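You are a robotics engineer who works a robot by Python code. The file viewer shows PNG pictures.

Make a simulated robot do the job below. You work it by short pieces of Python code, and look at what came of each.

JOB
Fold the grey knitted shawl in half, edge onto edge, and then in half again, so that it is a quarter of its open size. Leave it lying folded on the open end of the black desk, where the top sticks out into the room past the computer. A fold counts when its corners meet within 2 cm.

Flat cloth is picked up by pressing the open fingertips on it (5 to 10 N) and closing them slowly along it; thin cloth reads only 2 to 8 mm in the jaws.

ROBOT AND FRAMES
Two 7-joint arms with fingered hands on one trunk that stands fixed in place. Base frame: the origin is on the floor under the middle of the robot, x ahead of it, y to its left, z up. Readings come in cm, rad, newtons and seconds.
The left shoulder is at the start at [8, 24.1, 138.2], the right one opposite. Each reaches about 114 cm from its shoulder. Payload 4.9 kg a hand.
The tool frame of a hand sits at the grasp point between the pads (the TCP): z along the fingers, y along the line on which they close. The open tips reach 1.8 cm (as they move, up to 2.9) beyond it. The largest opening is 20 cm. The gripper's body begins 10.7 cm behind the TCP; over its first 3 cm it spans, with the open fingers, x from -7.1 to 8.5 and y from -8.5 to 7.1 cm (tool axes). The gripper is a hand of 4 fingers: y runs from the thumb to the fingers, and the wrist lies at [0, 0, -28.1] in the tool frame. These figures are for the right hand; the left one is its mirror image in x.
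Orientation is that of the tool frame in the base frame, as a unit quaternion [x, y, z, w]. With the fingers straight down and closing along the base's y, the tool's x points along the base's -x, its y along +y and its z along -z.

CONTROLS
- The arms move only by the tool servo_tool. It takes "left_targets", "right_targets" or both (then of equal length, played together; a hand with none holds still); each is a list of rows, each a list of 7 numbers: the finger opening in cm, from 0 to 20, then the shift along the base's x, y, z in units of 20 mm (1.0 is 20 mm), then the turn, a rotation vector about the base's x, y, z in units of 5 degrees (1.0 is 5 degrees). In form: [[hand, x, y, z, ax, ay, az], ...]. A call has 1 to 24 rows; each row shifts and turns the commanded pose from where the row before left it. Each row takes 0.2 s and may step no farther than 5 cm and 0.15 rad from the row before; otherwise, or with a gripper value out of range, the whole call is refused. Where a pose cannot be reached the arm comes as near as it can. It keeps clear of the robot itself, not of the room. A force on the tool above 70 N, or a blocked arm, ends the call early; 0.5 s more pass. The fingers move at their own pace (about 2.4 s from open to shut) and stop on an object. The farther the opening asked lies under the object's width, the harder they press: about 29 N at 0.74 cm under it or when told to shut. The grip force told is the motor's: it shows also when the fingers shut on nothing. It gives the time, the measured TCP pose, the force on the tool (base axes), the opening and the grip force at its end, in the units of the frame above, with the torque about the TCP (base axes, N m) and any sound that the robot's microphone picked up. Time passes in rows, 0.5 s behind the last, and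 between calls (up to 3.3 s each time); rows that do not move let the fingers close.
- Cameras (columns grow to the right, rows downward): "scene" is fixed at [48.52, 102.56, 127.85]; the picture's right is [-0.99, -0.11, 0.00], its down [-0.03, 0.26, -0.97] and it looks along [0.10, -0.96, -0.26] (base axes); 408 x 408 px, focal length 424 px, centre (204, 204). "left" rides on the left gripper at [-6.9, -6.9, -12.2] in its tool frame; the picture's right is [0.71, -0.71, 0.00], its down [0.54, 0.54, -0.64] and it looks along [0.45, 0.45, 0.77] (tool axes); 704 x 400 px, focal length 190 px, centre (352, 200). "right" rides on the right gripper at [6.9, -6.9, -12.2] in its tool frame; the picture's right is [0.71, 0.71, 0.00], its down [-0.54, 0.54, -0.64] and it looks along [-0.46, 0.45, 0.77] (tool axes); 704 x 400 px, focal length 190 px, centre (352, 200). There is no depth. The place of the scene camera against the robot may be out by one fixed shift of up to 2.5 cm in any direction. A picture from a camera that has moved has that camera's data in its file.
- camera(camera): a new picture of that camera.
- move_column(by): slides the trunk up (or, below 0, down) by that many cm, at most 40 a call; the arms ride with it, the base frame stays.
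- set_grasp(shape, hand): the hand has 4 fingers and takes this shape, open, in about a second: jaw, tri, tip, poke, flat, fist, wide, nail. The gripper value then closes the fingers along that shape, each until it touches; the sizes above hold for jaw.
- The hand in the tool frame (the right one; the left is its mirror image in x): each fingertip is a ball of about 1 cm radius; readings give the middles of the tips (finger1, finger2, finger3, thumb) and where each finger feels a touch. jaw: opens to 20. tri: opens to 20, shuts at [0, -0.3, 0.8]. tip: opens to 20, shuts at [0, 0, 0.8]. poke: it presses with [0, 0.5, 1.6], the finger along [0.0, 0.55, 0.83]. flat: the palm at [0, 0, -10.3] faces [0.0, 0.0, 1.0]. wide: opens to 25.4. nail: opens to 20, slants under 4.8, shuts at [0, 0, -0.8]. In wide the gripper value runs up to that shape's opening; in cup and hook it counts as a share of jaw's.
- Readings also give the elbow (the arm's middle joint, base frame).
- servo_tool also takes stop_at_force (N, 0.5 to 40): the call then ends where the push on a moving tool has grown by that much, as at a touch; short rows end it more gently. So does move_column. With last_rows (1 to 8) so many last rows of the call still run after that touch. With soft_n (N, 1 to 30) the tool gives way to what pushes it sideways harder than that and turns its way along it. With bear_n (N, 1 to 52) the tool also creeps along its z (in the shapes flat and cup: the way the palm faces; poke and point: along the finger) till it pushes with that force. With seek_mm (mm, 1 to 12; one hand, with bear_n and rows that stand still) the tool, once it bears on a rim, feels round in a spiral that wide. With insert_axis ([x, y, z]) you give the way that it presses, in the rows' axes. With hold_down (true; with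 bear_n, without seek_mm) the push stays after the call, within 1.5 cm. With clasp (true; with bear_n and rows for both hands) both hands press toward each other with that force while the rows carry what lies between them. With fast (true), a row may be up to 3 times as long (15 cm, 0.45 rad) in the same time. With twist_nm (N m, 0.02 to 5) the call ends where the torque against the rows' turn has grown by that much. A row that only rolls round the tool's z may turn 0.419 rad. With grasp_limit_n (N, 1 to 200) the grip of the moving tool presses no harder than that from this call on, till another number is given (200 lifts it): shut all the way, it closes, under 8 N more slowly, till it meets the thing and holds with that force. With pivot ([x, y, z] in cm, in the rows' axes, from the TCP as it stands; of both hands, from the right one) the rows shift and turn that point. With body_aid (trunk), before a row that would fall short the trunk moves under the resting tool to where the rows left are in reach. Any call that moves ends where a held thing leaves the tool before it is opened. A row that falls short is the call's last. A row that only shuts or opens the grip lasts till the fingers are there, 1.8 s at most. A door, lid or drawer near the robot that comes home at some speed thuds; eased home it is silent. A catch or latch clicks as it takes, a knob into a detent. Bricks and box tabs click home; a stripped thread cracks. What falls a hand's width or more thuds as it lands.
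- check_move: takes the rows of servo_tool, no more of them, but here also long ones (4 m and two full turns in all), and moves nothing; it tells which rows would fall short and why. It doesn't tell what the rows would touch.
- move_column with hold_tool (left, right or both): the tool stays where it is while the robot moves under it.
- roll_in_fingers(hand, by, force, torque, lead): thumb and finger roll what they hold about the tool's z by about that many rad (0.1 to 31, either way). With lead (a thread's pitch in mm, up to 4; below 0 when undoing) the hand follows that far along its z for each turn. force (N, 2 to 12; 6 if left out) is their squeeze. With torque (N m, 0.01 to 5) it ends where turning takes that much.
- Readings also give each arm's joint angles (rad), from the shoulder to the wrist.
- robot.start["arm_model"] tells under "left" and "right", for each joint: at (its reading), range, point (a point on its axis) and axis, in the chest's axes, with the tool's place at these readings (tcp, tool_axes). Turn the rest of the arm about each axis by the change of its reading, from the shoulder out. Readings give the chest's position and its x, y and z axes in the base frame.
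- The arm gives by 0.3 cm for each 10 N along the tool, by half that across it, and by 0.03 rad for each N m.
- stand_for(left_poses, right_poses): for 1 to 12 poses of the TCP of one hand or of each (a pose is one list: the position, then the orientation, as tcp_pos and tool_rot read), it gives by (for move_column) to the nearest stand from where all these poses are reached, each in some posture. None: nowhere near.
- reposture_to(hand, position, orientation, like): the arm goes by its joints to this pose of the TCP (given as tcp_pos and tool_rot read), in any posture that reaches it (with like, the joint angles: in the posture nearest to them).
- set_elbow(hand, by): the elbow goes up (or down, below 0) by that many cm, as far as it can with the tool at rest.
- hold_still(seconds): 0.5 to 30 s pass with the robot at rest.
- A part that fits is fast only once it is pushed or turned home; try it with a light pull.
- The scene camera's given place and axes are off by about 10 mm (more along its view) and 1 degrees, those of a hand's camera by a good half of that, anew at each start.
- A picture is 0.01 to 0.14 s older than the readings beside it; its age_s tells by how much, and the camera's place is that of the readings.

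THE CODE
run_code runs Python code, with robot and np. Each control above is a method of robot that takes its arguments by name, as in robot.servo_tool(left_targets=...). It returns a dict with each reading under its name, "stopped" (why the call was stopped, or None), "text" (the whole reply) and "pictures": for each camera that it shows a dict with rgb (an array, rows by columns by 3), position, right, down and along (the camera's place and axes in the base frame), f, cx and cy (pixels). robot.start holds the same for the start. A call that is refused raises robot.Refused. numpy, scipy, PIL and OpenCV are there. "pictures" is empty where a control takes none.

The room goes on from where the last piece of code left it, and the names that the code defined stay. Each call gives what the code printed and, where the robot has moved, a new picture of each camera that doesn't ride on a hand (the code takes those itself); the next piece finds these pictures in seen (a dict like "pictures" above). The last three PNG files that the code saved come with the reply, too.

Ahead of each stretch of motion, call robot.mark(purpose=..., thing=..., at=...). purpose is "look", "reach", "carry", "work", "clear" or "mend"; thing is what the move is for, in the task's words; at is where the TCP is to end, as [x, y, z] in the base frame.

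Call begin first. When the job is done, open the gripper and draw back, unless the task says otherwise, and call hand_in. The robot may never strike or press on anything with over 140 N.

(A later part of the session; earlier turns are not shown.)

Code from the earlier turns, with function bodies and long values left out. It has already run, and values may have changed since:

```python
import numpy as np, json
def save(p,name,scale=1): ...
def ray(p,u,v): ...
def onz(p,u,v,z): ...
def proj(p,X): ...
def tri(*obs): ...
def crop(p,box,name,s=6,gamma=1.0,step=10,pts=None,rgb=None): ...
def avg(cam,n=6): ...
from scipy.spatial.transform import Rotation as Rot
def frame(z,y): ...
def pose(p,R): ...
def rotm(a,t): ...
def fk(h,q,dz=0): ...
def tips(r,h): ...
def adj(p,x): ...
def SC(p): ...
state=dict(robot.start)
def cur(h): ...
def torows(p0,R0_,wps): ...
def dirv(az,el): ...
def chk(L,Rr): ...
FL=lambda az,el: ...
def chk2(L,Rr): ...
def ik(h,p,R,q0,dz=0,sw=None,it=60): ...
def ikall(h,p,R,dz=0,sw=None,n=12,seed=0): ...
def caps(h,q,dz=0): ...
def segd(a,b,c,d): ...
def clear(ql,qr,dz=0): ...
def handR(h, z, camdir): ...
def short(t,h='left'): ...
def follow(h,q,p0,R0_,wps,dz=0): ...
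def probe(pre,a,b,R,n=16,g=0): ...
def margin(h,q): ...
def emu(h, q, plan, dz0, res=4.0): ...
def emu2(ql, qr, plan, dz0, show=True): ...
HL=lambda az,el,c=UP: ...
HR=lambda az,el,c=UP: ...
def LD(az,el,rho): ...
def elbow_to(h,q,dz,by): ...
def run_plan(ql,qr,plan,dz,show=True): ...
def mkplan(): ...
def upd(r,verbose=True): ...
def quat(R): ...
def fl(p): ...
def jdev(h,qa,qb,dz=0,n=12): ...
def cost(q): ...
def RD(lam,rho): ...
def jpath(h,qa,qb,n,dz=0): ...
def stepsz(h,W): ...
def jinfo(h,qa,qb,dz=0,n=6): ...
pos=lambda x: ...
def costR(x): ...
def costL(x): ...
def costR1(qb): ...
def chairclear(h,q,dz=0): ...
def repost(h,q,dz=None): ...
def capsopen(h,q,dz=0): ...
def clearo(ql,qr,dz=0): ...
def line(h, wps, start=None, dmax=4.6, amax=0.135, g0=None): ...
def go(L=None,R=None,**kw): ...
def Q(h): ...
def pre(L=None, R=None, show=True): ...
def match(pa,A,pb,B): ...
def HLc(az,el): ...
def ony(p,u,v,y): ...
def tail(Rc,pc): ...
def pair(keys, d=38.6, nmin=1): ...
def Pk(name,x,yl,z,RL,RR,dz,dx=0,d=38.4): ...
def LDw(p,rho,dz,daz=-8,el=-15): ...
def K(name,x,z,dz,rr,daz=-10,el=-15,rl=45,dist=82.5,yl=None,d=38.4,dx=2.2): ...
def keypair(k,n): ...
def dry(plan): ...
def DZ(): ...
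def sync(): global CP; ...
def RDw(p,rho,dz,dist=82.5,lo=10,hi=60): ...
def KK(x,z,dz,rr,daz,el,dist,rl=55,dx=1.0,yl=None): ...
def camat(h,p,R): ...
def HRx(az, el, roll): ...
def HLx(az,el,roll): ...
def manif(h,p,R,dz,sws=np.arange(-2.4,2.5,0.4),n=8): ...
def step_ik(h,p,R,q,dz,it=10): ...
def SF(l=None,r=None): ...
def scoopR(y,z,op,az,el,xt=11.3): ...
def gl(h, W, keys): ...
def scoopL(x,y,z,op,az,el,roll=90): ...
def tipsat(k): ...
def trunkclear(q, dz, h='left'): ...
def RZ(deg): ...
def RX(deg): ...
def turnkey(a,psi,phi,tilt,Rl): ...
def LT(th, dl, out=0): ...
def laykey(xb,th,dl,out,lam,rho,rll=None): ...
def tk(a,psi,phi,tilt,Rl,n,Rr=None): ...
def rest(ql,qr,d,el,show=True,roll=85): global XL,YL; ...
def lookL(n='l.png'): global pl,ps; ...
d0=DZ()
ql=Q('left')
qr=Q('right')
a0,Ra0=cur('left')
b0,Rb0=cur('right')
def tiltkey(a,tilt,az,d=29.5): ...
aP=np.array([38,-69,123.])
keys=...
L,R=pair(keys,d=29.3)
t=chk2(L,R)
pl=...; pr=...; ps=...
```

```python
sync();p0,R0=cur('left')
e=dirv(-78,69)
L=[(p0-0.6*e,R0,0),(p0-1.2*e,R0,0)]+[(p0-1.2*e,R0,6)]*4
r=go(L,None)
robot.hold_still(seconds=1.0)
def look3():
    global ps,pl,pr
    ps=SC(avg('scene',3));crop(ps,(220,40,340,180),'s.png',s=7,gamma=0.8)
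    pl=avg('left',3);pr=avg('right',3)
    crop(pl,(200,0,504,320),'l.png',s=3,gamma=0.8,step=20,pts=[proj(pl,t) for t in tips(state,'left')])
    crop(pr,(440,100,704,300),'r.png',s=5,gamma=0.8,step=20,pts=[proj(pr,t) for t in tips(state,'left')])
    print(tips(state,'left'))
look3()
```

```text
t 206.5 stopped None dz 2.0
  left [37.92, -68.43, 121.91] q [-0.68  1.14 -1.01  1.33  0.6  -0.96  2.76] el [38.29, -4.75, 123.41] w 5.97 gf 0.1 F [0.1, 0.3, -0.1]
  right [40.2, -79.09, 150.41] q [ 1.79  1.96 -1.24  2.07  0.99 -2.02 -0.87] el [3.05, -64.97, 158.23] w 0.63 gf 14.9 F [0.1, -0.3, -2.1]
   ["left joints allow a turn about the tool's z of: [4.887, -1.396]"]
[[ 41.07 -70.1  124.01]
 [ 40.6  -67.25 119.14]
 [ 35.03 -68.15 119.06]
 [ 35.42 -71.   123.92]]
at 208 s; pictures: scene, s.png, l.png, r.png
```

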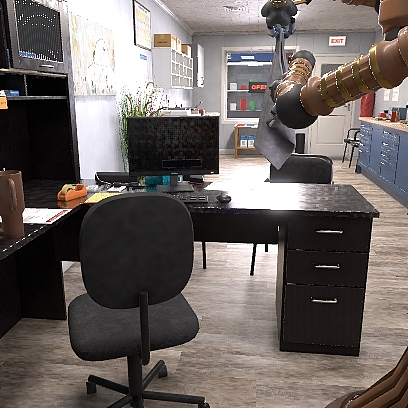

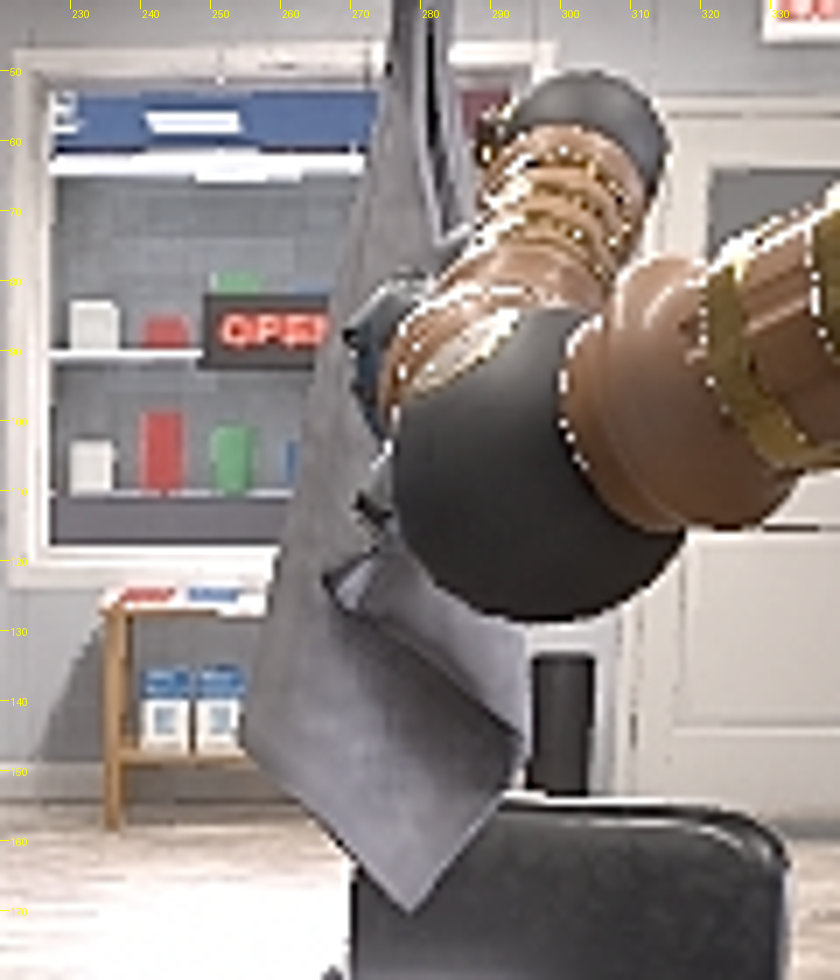

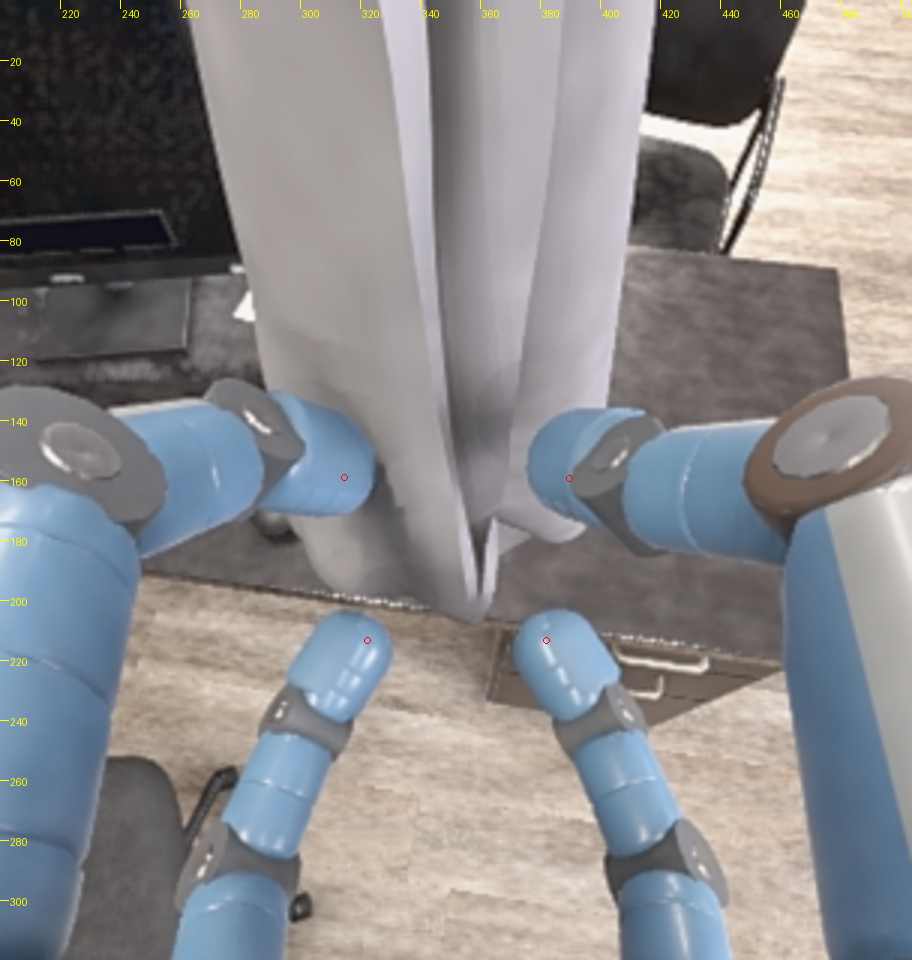

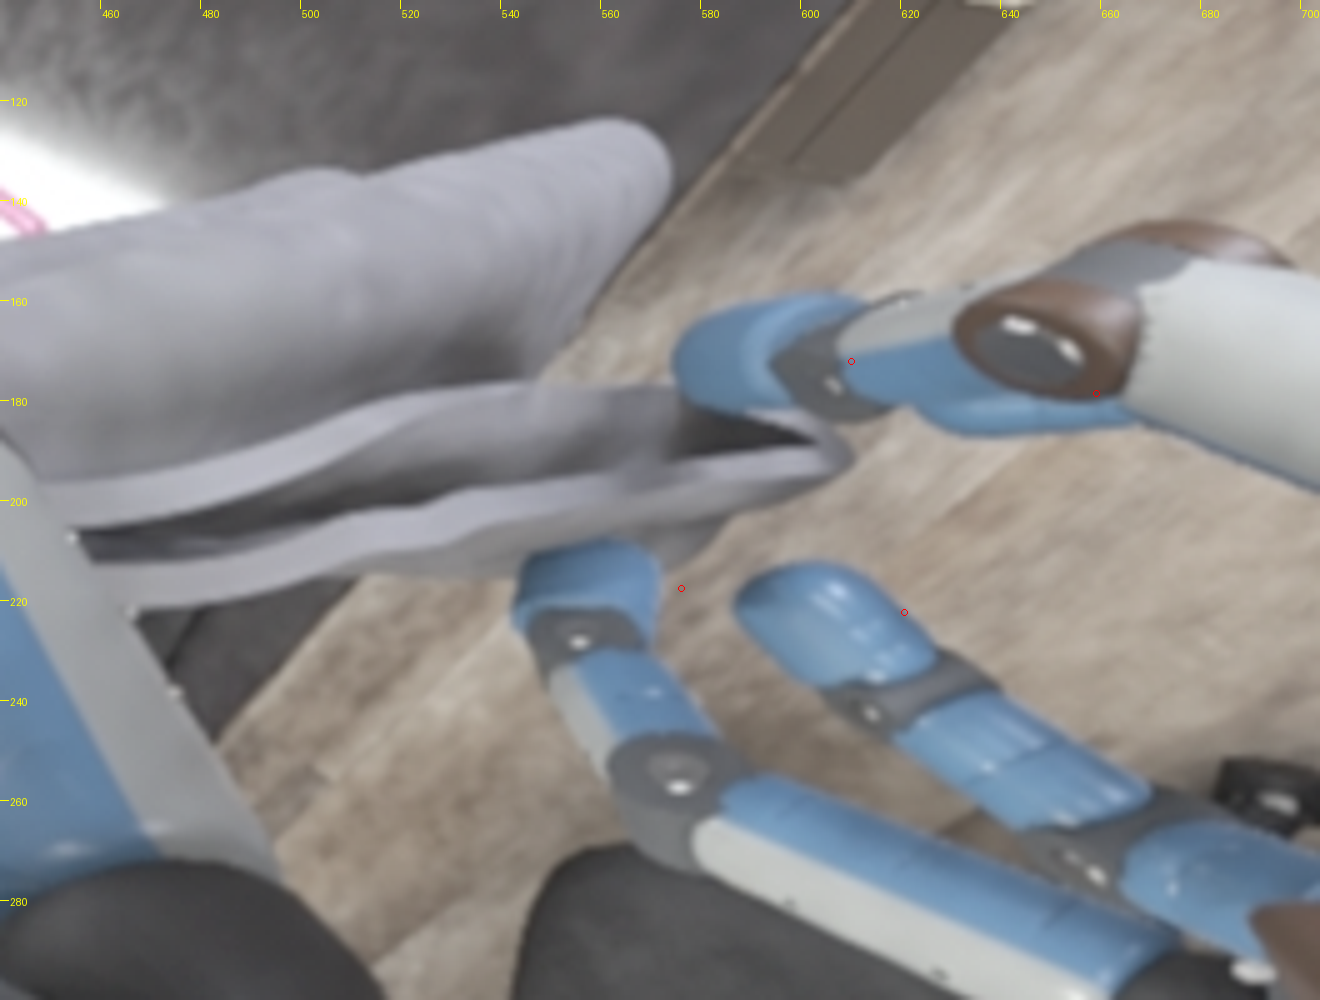

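```python
T=tips(state,'left')
obs=np.array([(558,214),(604,224),(640,176),(591,170)],float)
pj=np.array([proj(pr,t) for t in T]);print(pj,obs-pj)
off=np.array([18,1])
print('P',tri((pl,359,206),(pr,609+off[0],191+off[1])))
polyT=[(600+18,192),(570+18,194),(540+18,200),(510+18,207),(460+17,217)]
print(match(pl,[(356,185),(351,160),(346,120),(340,70),(335,10)],pr,polyT))
print('fold',tri((pl,312,194),(ps,267,124)),tri((pl,388,179),(ps,294,146)))
print([ (ray(pl,u,v)) for u,v in ((345,200),(330,197))][:1])
crop(pl,(290,140,420,230),'l.png',s=9,gamma=0.9,step=10)
```

```text
[[576.22 217.67]
 [620.81 222.51]
 [659.28 178.71]
 [610.27 172.22]] [[-18.22  -3.67]
 [-16.81   1.49]
 [-19.28  -2.71]
 [-19.27  -2.22]]
P (array([ 37.4, -69. , 117.9]), [0.09, 0.09])
(356, 185) [609.8 192.5] (array([ 37.8, -69.9, 120.8]), [0.03, 0.03])
(351, 160) [588. 194.] (array([ 38.4, -71. , 123.1]), [0.03, 0.03])
(346, 120) [568.9 197.8] (array([ 38.8, -71.6, 126.8]), [0.03, 0.03])
(340, 70) [552.5 201.3] (array([ 39.1, -72.1, 129.7]), [0.01, 0.01])
(335, 10) [541.6 203.8] (array([ 39.2, -72.3, 131.9]), [0.01, 0.01])
None
fold (array([ 44. , -70.9, 114.2]), [0.51, 0.51]) (array([ 32.8, -79.4, 104.6]), [0.08, 0.08])
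[array([ 0.09, -0.33, -0.94])]
at 208 s; pictures: l.png
```

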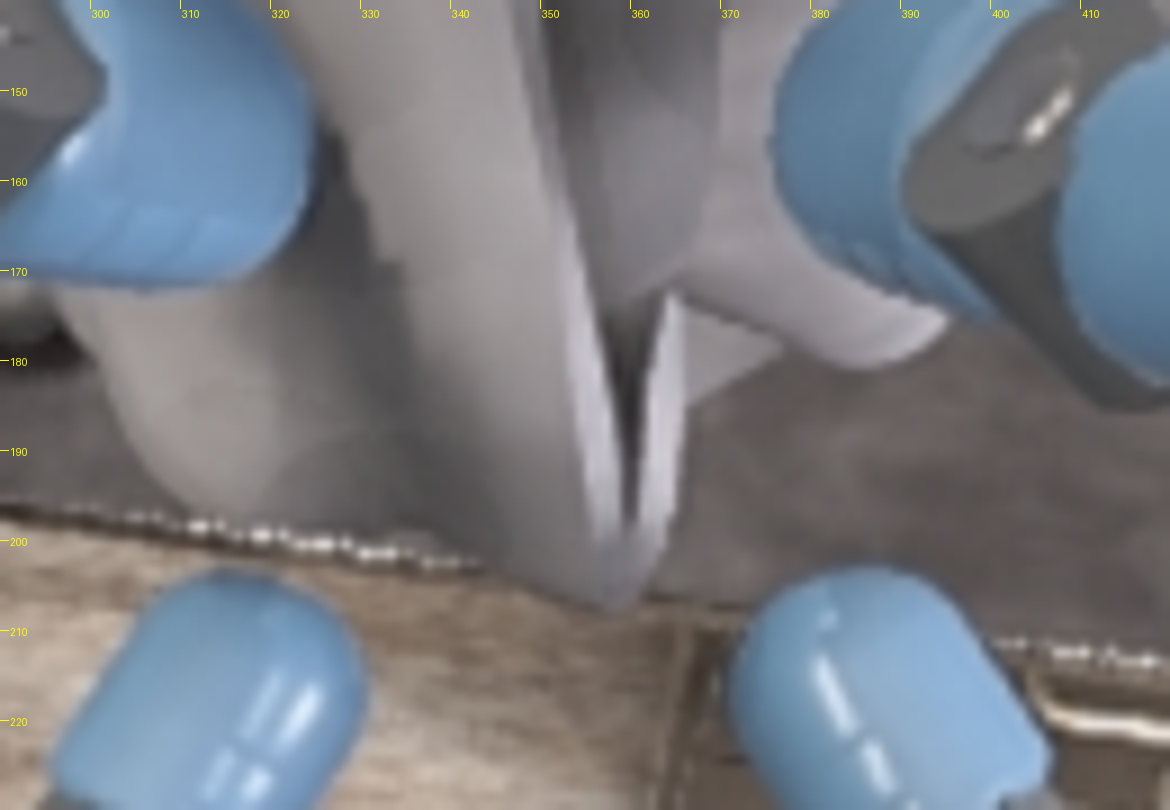

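```python
sync()
L=line('left',[([38.4,-69.3,120.2],HLx(-74,3,0),6,5),([38.9,-71.2,119.0],HLx(-66,35,0),6,5)])
print(stepsz('left',L));a,b=pre(L,None)
t=chk2(L,None)
if 'short' not in t:
    r=go(L,None);robot.hold_still(seconds=0.5);look3()
```

```text
[0.46 0.12]
left 10 [-1.49  0.92  0.75  0.54 -0.63  0.83  2.4 ] e0.03 (0.03, 7) [ 14. -14. 115.]
right 10 [ 1.79  1.96 -1.24  2.07  0.99 -2.02 -0.87] e0.00 (-0.01, 6) [  3. -65. 158.]
clear (np.float64(11.5), 'cam', 'palm') | every row is in reach
t 212.0 stopped None dz 2.0
  left [38.8, -71.17, 118.9] q [-1.42  0.91  0.52  0.49 -0.39  0.84  2.32] el [15.87, -12.8, 115.36] w 5.97 gf 0.1 F [-0.5, -0.3, 1.1]
  right [40.18, -79.08, 150.43] q [ 1.79  1.96 -1.24  2.07  0.99 -2.02 -0.87] el [3.06, -65.06, 158.64] w 0.63 gf 15.0 F [0.0, 0.2, -2.1]
   ["left joints allow a turn about the tool's z of: [5.411, -0.698]"]
[[ 40.98 -69.07 121.72]
 [ 42.26 -72.05 117.16]
 [ 37.17 -74.41 117.05]
 [ 35.8  -71.49 121.69]]
at 213 s; pictures: scene, s.png, l.png, r.png
```

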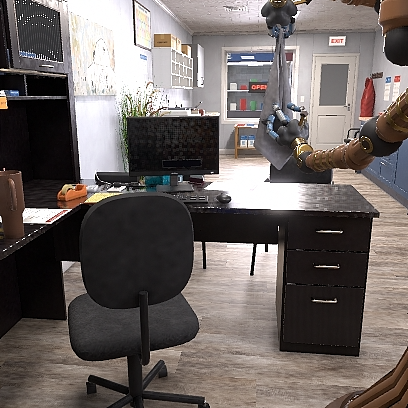

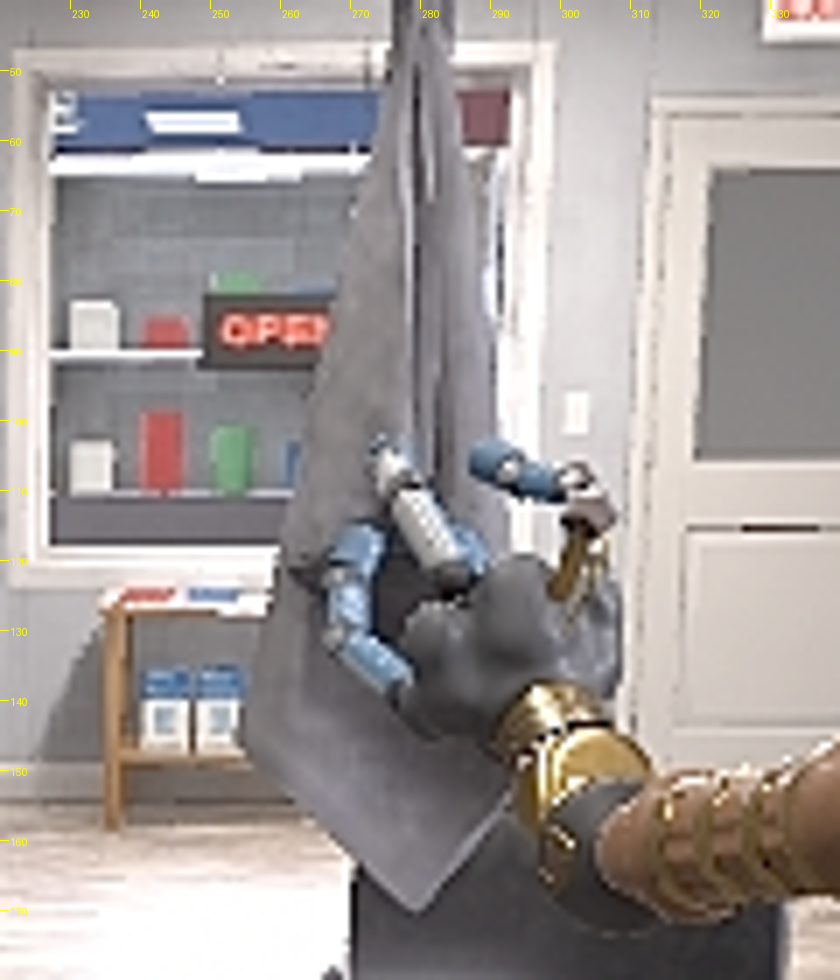

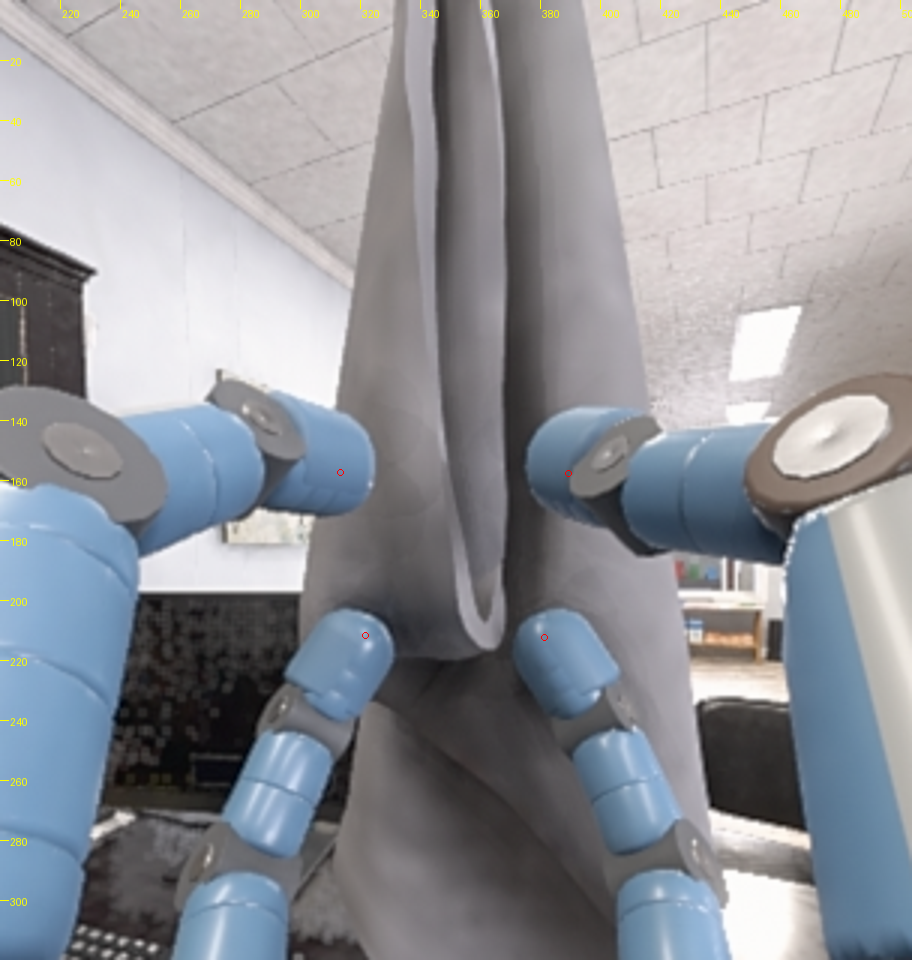

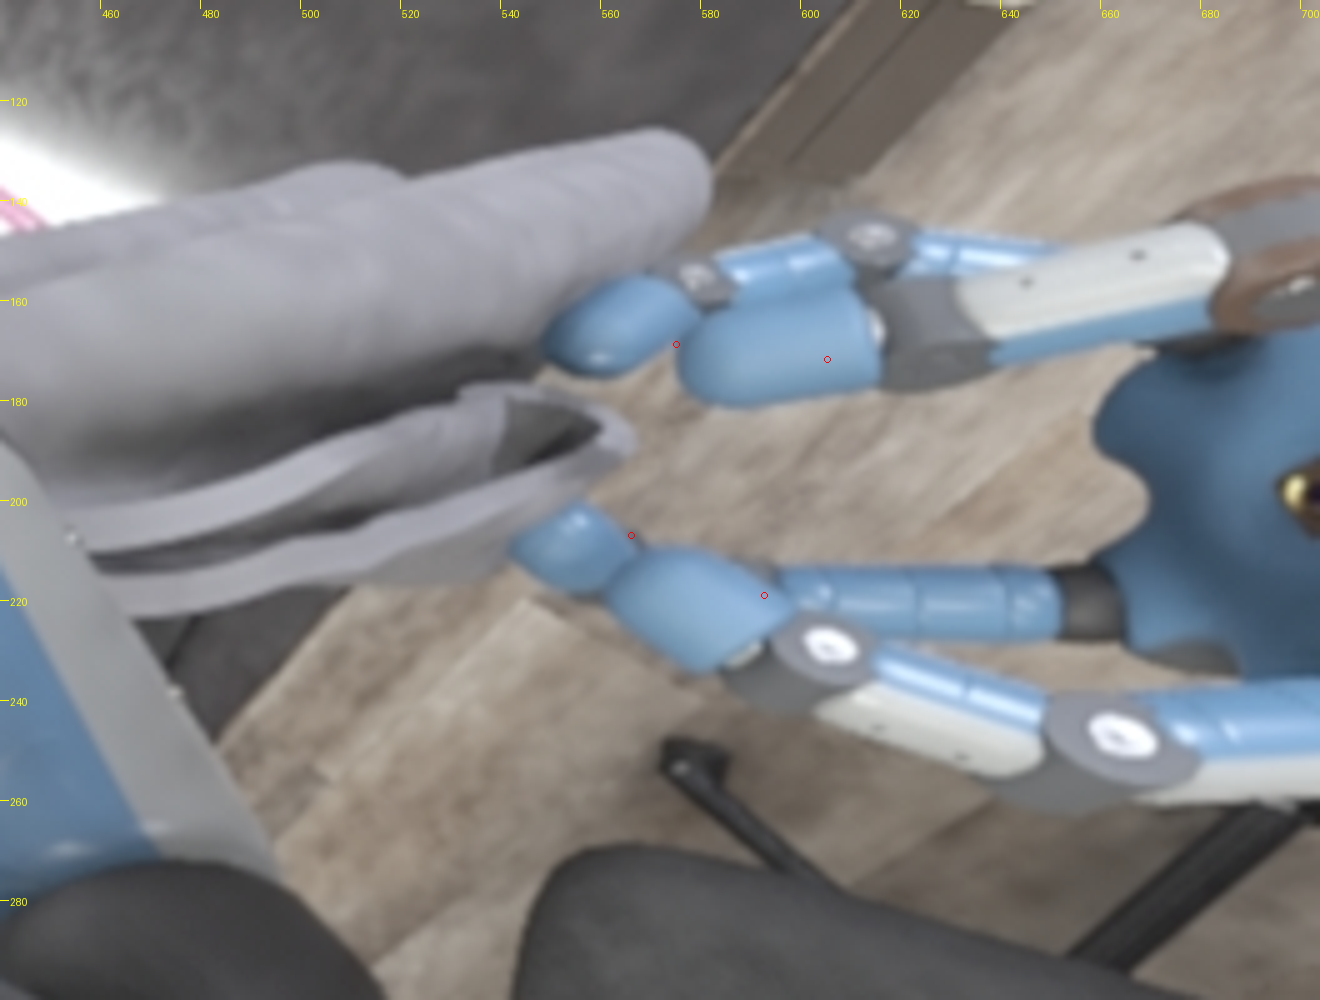

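```python
print('P now',tri((pl,362,215),(pr,566+18,188)))
sync();d0=DZ();ql=Q('left');qr=Q('right');a0,Ra0=cur('left');b0,Rb0=cur('right')
for by,az,el in ((0,-40,26),(-7,-38,32),(-9,-36,33)):
    plan=[('cc',a0,Ra0,b0,Rb0,d0+by),('y',[39.2,-70.0,119],HLx(az,el,0),b0,Rb0,d0+by),
      ('b1',[30,-77,122],HLx(-68,3,0),tiltkey([30,-77,122],38,-86,32),RD(44,-10),d0+by),
      ('b2',[20,-84.5,120],HLx(-92,-24,0),tiltkey([20,-84.5,120],4,-90,32),RD(24,-8),d0+by),
      ('b3',[12,-85.5,119],HLx(-102,-24,0),tiltkey([12,-85.5,119],4,-90,32),RD(24,-12),d0+by)]
    print(by);run_plan(ql,qr,plan,d0)
```

```text
P now (array([ 38.7, -72.3, 117.1]), [0.34, 0.34])
0
cc      L [-1.4  0.9  0.5  0.5 -0.4  0.8  2.3] e0.0 (0.44, 1) [ 16. -13. 115.] | R [ 1.8  2.  -1.3  2.1  1.  -2.  -0.8] e0.0 (0.03, 6) [  3. -64. 160.] 14.5 ('up', 'sh')
y       L [-1.7  1.   1.   0.6 -0.2  0.8  1.7] e0.0 (0.2, 1) [  8. -16. 117.] | R [ 1.8  2.  -1.3  2.1  1.  -2.  -0.8] e0.0 (0.03, 6) [  3. -64. 160.] 10.3 ('up', 'sh')
b1      L [-1.8  0.9  0.8  1.1 -0.1 -0.2  1.8] e0.0 (0.03, 1) [  3. -14. 115.] | R [ 1.8  1.6 -1.1  1.5  0.8 -1.8 -1.4] e0.0 (0.03, 1) [  1. -69. 144.] 10.3 ('fo', 'sh')
b2      L [-1.6  1.2  0.7  0.7 -0.1 -0.7  1.7] e0.0 (0.08, 1) [  8. -20. 127.] | R [ 1.7  1.5 -1.1  0.8  0.9 -1.6 -1.8] e0.0 (0.03, 1) [  4. -69. 138.] -0.2 ('fo', 'sh')
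b3      L [-1.6  1.2  0.7  0.6  0.1 -0.7  1.6] e0.0 (0.23, 1) [  8. -20. 128.] | R [ 1.8  1.5 -1.2  0.8  0.8 -1.5 -1.9] e0.0 (0.04, 1) [  1. -69. 138.] -1.5 ('fo', 'sh')
-7
cc      L [-1.5  0.9  0.5  0.8 -0.4  0.6  2.4] e0.0 (0.38, 1) [ 13. -12. 106.] | R [ 1.8  2.1 -1.2  2.   1.1 -2.  -0.9] e0.0 (0.03, 6) [  3. -63. 156.] 15.3 ('up', 'sh')
y       L [-1.7  1.1  1.   0.6 -0.2  0.9  1.6] e0.0 (0.2, 1) [  8. -17. 113.] | R [ 1.8  2.1 -1.2  2.   1.1 -2.  -0.9] e0.0 (0.03, 6) [  3. -63. 156.] 7.9 ('up', 'sh')
b1      L [-1.8  1.   0.8  1.2 -0.2 -0.3  1.9] e0.6 (0.03, 1) [  2. -15. 110.] | R [ 1.8  1.8 -1.1  1.4  0.9 -1.8 -1.4] e0.0 (0.03, 1) [  1. -68. 143.] 6.4 ('fo', 'sh')
b2      L [-1.6  1.3  0.6  0.7 -0.1 -0.8  1.8] e0.0 (0.08, 1) [  8. -20. 123.] | R [ 1.7  1.6 -1.2  0.7  1.  -1.6 -1.9] e0.0 (0.03, 1) [  5. -69. 137.] -3.4 ('fo', 'sh')
b3      L [-1.6  1.3  0.6  0.6  0.  -0.8  1.7] e0.0 (0.23, 1) [  8. -21. 124.] | R [ 1.8  1.6 -1.2  0.8  1.  -1.6 -1.9] e0.0 (0.06, 1) [  2. -69. 136.] -4.5 ('fo', 'sh')
-9
cc      L [-1.5  0.8  0.5  0.9 -0.4  0.6  2.4] e0.0 (0.38, 1) [ 13. -12. 104.] | R [ 1.8  2.1 -1.2  1.9  1.1 -2.  -1. ] e0.0 (0.03, 6) [  3. -62. 155.] 15.2 ('up', 'sh')
y       L [-1.7  1.1  1.   0.6 -0.2  0.9  1.6] e0.0 (0.19, 1) [  8. -17. 112.] | R [ 1.8  2.1 -1.2  1.9  1.1 -2.  -1. ] e0.0 (0.03, 6) [  3. -62. 155.] 6.5 ('up', 'sh')
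b1      L [-1.5  0.9  0.2  1.2  2.7  0.4 -0.5] e0.5 (0.03, 1) [ 10. -14. 105.] | R [ 1.8  1.8 -1.2  1.4  1.  -1.8 -1.4] e0.0 (0.03, 1) [  1. -67. 143.] 7.7 ('fo', 'sh')
b2      L [-1.7  1.4  1.1  0.7  2.7  0.8 -1.6] e1.6 (0.03, 5) [  5. -21. 126.] | R [ 1.7  1.7 -1.2  0.7  1.  -1.6 -1.9] e0.0 (0.03, 1) [  6. -69. 136.] -8.1 ('fo', 'sh')
b3      L [-1.7  1.4  1.1  0.6  2.8  0.8 -1.7] e0.0 (0.06, 5) [  5. -21. 126.] | R [ 1.8  1.7 -1.3  0.7  1.  -1.6 -2. ] e0.0 (0.07, 1) [  2. -69. 136.] -8.2 ('fo', 'sh')
at 213 s; pictures: none, as the robot has not moved
```

```python
for by in (0,-7):
  for az,el,back in ((-40,28,3),(-38,32,3)):
    Rt=HLx(az,el,0);pt=np.array([39.2,-70.0,119])-back*Rt[:,2]
    for sw in (-0.4,-0.8,-1.2):
        for q in ikall('left',pt,Rt,d0+by,sw=sw,n=8):
            if q[5]>0:
                qs=ql if by==0 else emu('left',ql,[(a0,Ra0,d0+by,4)],d0)[-1][-1][0]
                print(by,az,el,q,fk('left',q,d0+by)[2][3].round(0),np.round(jinfo('left',qs,q,d0+by),1))
```

```text
0 -40 28 [-1.31  0.85 -0.4   0.64  1.19  1.02  1.29] [ 16. -12. 113.] [ 5.2  0.  11.6]
0 -40 28 [-1.2   0.91 -0.8   0.64  1.53  1.13  1.26] [ 19. -12. 114.] [ 8.3  0.  17.8]
0 -40 28 [-1.12  1.01 -1.2   0.64  1.88  1.25  1.28] [ 21. -13. 117.] [12.4  0.  26. ]
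0 -38 32 [-1.38  1.   -0.4   0.28  1.1   1.18  1.49] [ 14. -16. 119.] [ 4.4  0.  10.1]
0 -38 32 [-1.33  1.03 -0.8   0.28  1.48  1.23  1.47] [ 15. -16. 119.] [ 6.7  0.  14.5]
0 -38 32 [-1.3   1.07 -1.2   0.28  1.86  1.28  1.48] [ 15. -16. 120.] [ 9.4  0.  20.2]
-7 -40 28 [-1.27  0.83 -0.4   0.87  1.3   0.93  1.08] [ 17. -11. 105.] [ 6.9  0.  14.6]
-7 -40 28 [-1.13  0.9  -0.8   0.87  1.61  1.07  1.06] [ 21. -11. 107.] [11.3  0.  23.2]
-7 -40 28 [-1.03  1.03 -1.2   0.87  1.94  1.23  1.09] [ 25. -12. 111.] [17.   0.  34.8]
-7 -38 32 [-1.3   0.88 -0.4   0.71  1.19  1.02  1.2 ] [ 17. -13. 107.] [ 6.4  0.  13.7]
-7 -38 32 [-1.18  0.95 -0.8   0.71  1.53  1.14  1.18] [ 20. -13. 109.] [10.4  0.  21.6]
-7 -38 32 [-1.1   1.06 -1.2   0.71  1.88  1.28  1.2 ] [ 23. -14. 112.] [15.6  0.  32.1]
at 213 s; pictures: none, as the robot has not moved
```

```python
Rt=HLx(-40,28,0);pt=np.array([39.2,-70.0,119])-3*Rt[:,2]
for sw in (-0.35,-0.6):
    q=[q for q in ikall('left',pt,Rt,d0,sw=sw,n=8) if q[5]>0][0];print(q)
    for s in np.linspace(0,1,7):
        t,R_,pts,_=fk('left',ql+(q-ql)*s,d0);print('  ',t.round(1),R_[:,2].round(2),pts[3].round(0),round(np.degrees(Rot.from_matrix(R_@Rt.T).magnitude())))
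```

```text
[-1.33  0.85 -0.35  0.64  1.15  1.    1.29]
   [ 38.8 -71.3 118.9] [ 0.33 -0.74  0.58] [ 16. -13. 115.] 27
   [ 39.3 -70.2 121.2] [ 0.38 -0.68  0.62] [ 16. -13. 115.] 23
   [ 39.5 -69.2 122.5] [ 0.44 -0.63  0.64] [ 16. -13. 115.] 20
   [ 39.5 -68.5 122.9] [ 0.5  -0.59  0.64] [ 16. -13. 114.] 16
   [ 39.1 -68.2 122.2] [ 0.56 -0.56  0.61] [ 16. -13. 114.] 12
   [ 38.3 -68.1 120.5] [ 0.62 -0.56  0.55] [ 16. -12. 113.] 6
   [ 37.2 -68.3 117.6] [ 0.68 -0.57  0.47] [ 16. -12. 113.] 0
[-1.25  0.88 -0.6   0.64  1.36  1.07  1.27]
   [ 38.8 -71.3 118.9] [ 0.33 -0.74  0.58] [ 16. -13. 115.] 27
   [ 39.4 -70.1 122.2] [ 0.38 -0.67  0.64] [ 16. -13. 115.] 24
   [ 39.5 -69.1 124.3] [ 0.43 -0.61  0.67] [ 17. -13. 115.] 21
   [ 39.3 -68.4 124.9] [ 0.49 -0.56  0.67] [ 17. -13. 115.] 18
   [ 38.9 -68.1 124. ] [ 0.55 -0.54  0.63] [ 17. -13. 115.] 14
   [ 38.2 -68.1 121.6] [ 0.62 -0.55  0.57] [ 17. -12. 114.] 8
   [ 37.2 -68.3 117.6] [ 0.68 -0.57  0.47] [ 18. -12. 114.] 0
at 213 s; pictures: none, as the robot has not moved
```

```python
q=[q for q in ikall('left',pt,Rt,d0,sw=-0.45,n=8) if q[5]>0][0];print(q)
r=repost('left',q);robot.hold_still(seconds=1.0);look3()
```

```text
[-1.3   0.86 -0.45  0.64  1.24  1.03  1.28]
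t 217.6 stopped None dz 2.2
  left [37.17, -68.22, 117.55] q [-1.32  0.85 -0.36  0.62  1.15  1.01  1.31] el [15.17, -11.36, 113.59] w 5.97 gf 0.0 F [0.8, -0.3, -0.9]
  right [40.19, -79.11, 150.4] q [ 1.79  1.96 -1.25  2.07  0.98 -2.02 -0.87] el [3.29, -64.86, 158.54] w 0.63 gf 14.9 F [1.0, 0.0, -2.0]
[[ 38.5  -65.62 120.48]
 [ 40.48 -67.35 115.54]
 [ 36.92 -71.68 115.42]
 [ 34.89 -70.05 120.44]]
at 219 s; pictures: scene, s.png, l.png, r.png
```

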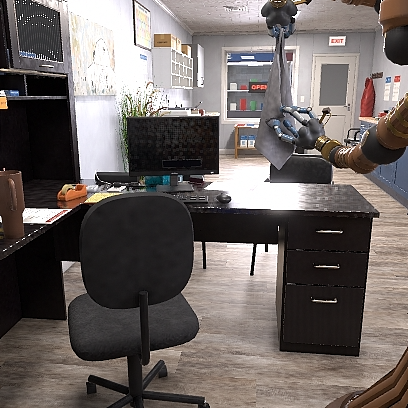

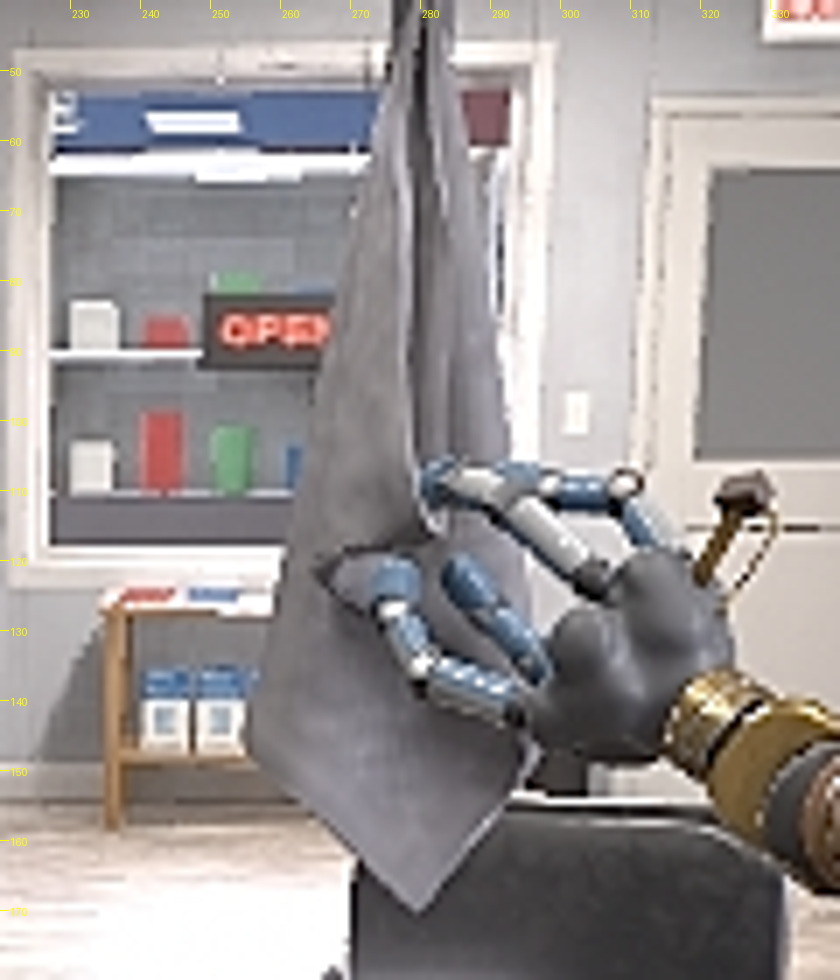

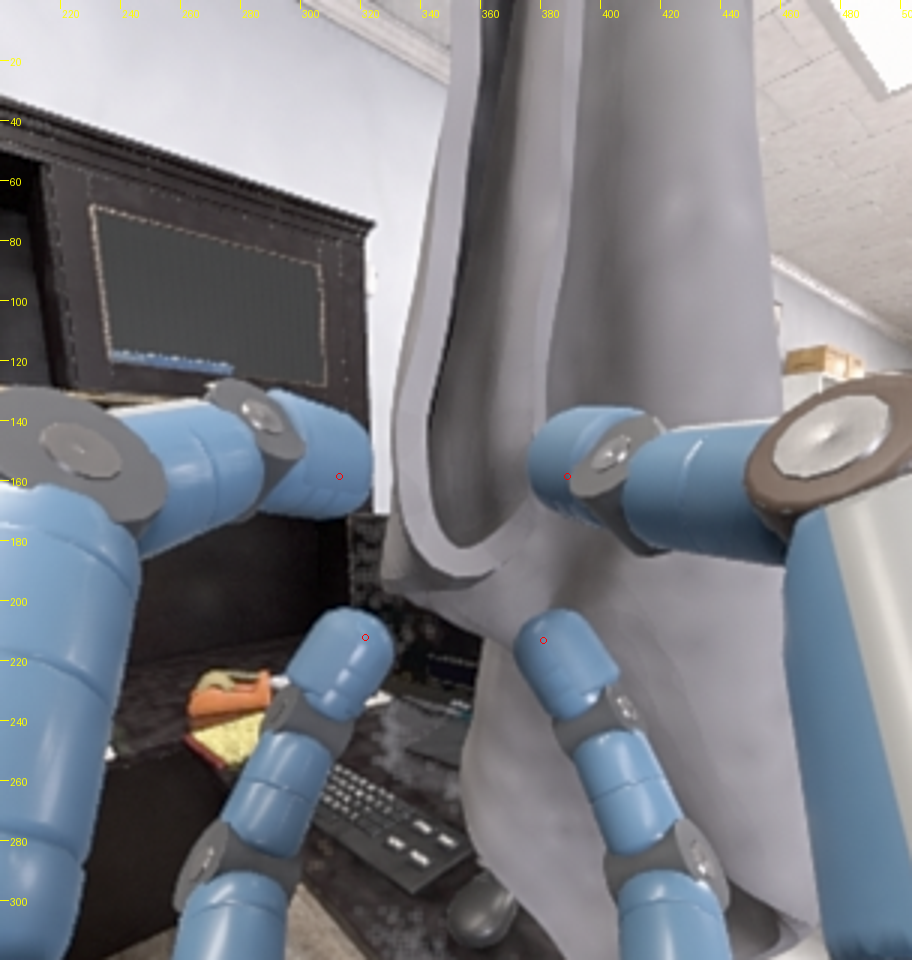

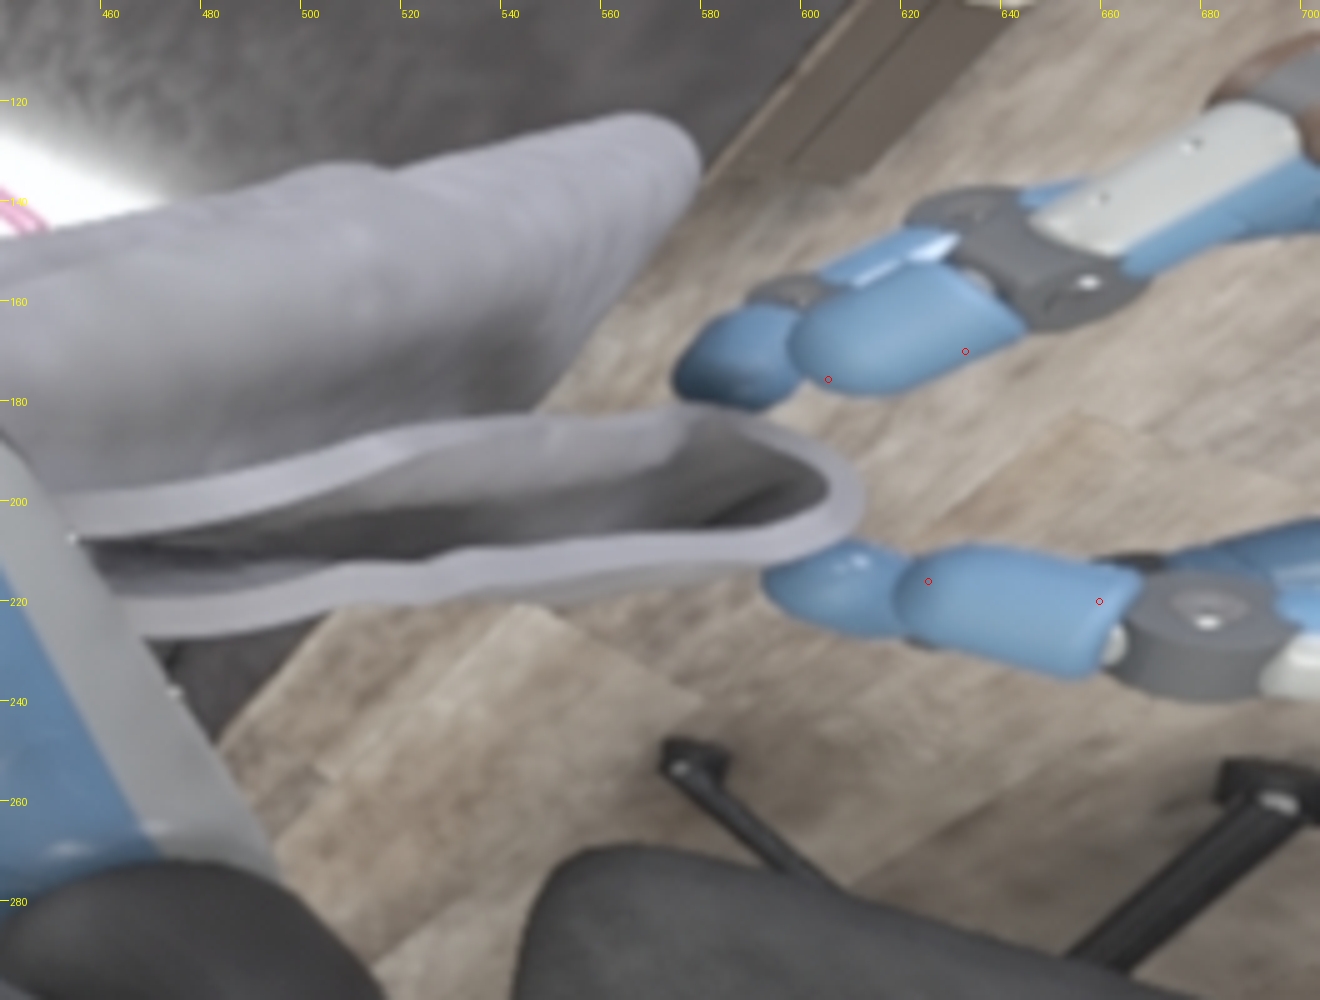

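```python
P_=tri((pl,354,191),(pr,611+19,199));print('P',P_,tri((pl,354,191),(ps,281.5,116.5)))
print(match(pl,[(337,165),(337,140),(342,100),(350,50),(355,5)],pr,[(600+19,209),(570+19,209),(540+18,212),(510+18,216),(460+17,224)]))
print(match(pl,[(378,160),(381,120),(387,80),(390,20)],pr,[(590+19,185),(570+19,183),(540+18,185),(510+18,190),(460+17,202)]))
print('fold',tri((pl,329,191),(ps,265.5,122)))
print(cur('left'))
```

```text
P (array([ 37.8, -68.6, 117.8]), [0.35, 0.35]) (array([ 38.9, -70. , 117.4]), [0.08, 0.08])
(337, 165) [619. 209.] (array([ 39.2, -68.3, 119.9]), [0.02, 0.02])
(337, 140) [619. 209.] (array([ 38.8, -68.2, 122. ]), [0.12, 0.12])
(342, 100) [619. 209.] (array([ 38.2, -68.3, 124.9]), [0.06, 0.06])
(350, 50) [610.8 209. ] (array([ 37.8, -68.7, 128.3]), [0.01, 0.01])
(355, 5) [608.1 209. ] (array([ 37.4, -68.8, 130.9]), [0.01, 0.01])
None
(378, 160) [518.7 192.2] (array([ 42.5, -77.2, 120.3]), [0.0, 0.0])
(381, 120) [590.8 183.2] (array([ 37.1, -71.5, 123.7]), [0.0, 0.0])
(387, 80) [560.8 184.8] (array([ 37.8, -72.9, 127.3]), [0.0, 0.0])
(390, 20) [583.4 183.4] (array([ 36.3, -71.3, 130.5]), [0.0, 0.0])
None
fold (array([ 45.2, -71.3, 115.8]), [0.73, 0.73])
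(array([ 37.17, -68.22, 117.55]), array([[-0.2 ,  0.71,  0.68],
       [-0.75,  0.33, -0.57],
       [-0.63, -0.62,  0.47]]))
at 219 s; pictures: none, as the robot has not moved
```

```python
r=upd(robot.move_column(by=-7,hold_tool='both'));sync()
p0,R0=cur('left')
L=[(p0,R0,7.5)]+line('left',[([40.2,-70.4,118.4],HLx(-40,33,0),7.5,5)])
print(stepsz('left',L));a,b=pre(L,None)
t=chk2(L,None)
if 'short' not in t:
    r=go(L,None);robot.hold_still(seconds=0.5);look3()
```

```text
t 223.2 stopped None dz -4.9
  left [37.21, -68.25, 117.56] q [-1.29  0.82 -0.35  0.86  1.25  0.91  1.1 ] el [16.29, -10.35, 105.54] w 5.97 gf 0.1 F [0.2, 0.3, -0.9]
  right [40.33, -79.09, 150.47] q [ 1.79  2.04 -1.16  1.96  1.05 -2.02 -0.97] el [3.1, -63.06, 155.0] w 0.63 gf 15.1 F [-0.3, -0.2, -2.2]
[0.76 0.02]
left 6 [-1.29  0.99 -0.43  0.51  1.14  1.02  1.37] e0.05 (0.48, 4) [ 18. -15. 111.]
right 6 [ 1.79  2.04 -1.16  1.96  1.05 -2.02 -0.97] e0.00 (-0.01, 6) [  3. -64. 155.]
clear (np.float64(11.6), 'up', 'sh') | every row is in reach
t 226.1 stopped None dz -4.9
  left [40.07, -70.29, 118.41] q [-1.29  0.99 -0.43  0.5   1.14  1.02  1.38] el [17.02, -14.43, 112.1] w 7.44 gf 0.0 F [-0.6, -0.3, -0.2]
  right [40.32, -79.09, 150.42] q [ 1.79  2.04 -1.16  1.97  1.05 -2.02 -0.96] el [3.1, -63.06, 155.0] w 0.63 gf 15.1 F [0.5, -0.5, -1.0]
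   ["left joints allow a turn about the tool's z of: [4.363, -1.571]"]
[[ 41.38 -67.14 121.6 ]
 [ 44.12 -69.29 115.99]
 [ 39.91 -74.36 116.1 ]
 [ 37.16 -72.13 121.6 ]]
at 227 s; pictures: scene, s.png, l.png, r.png
```

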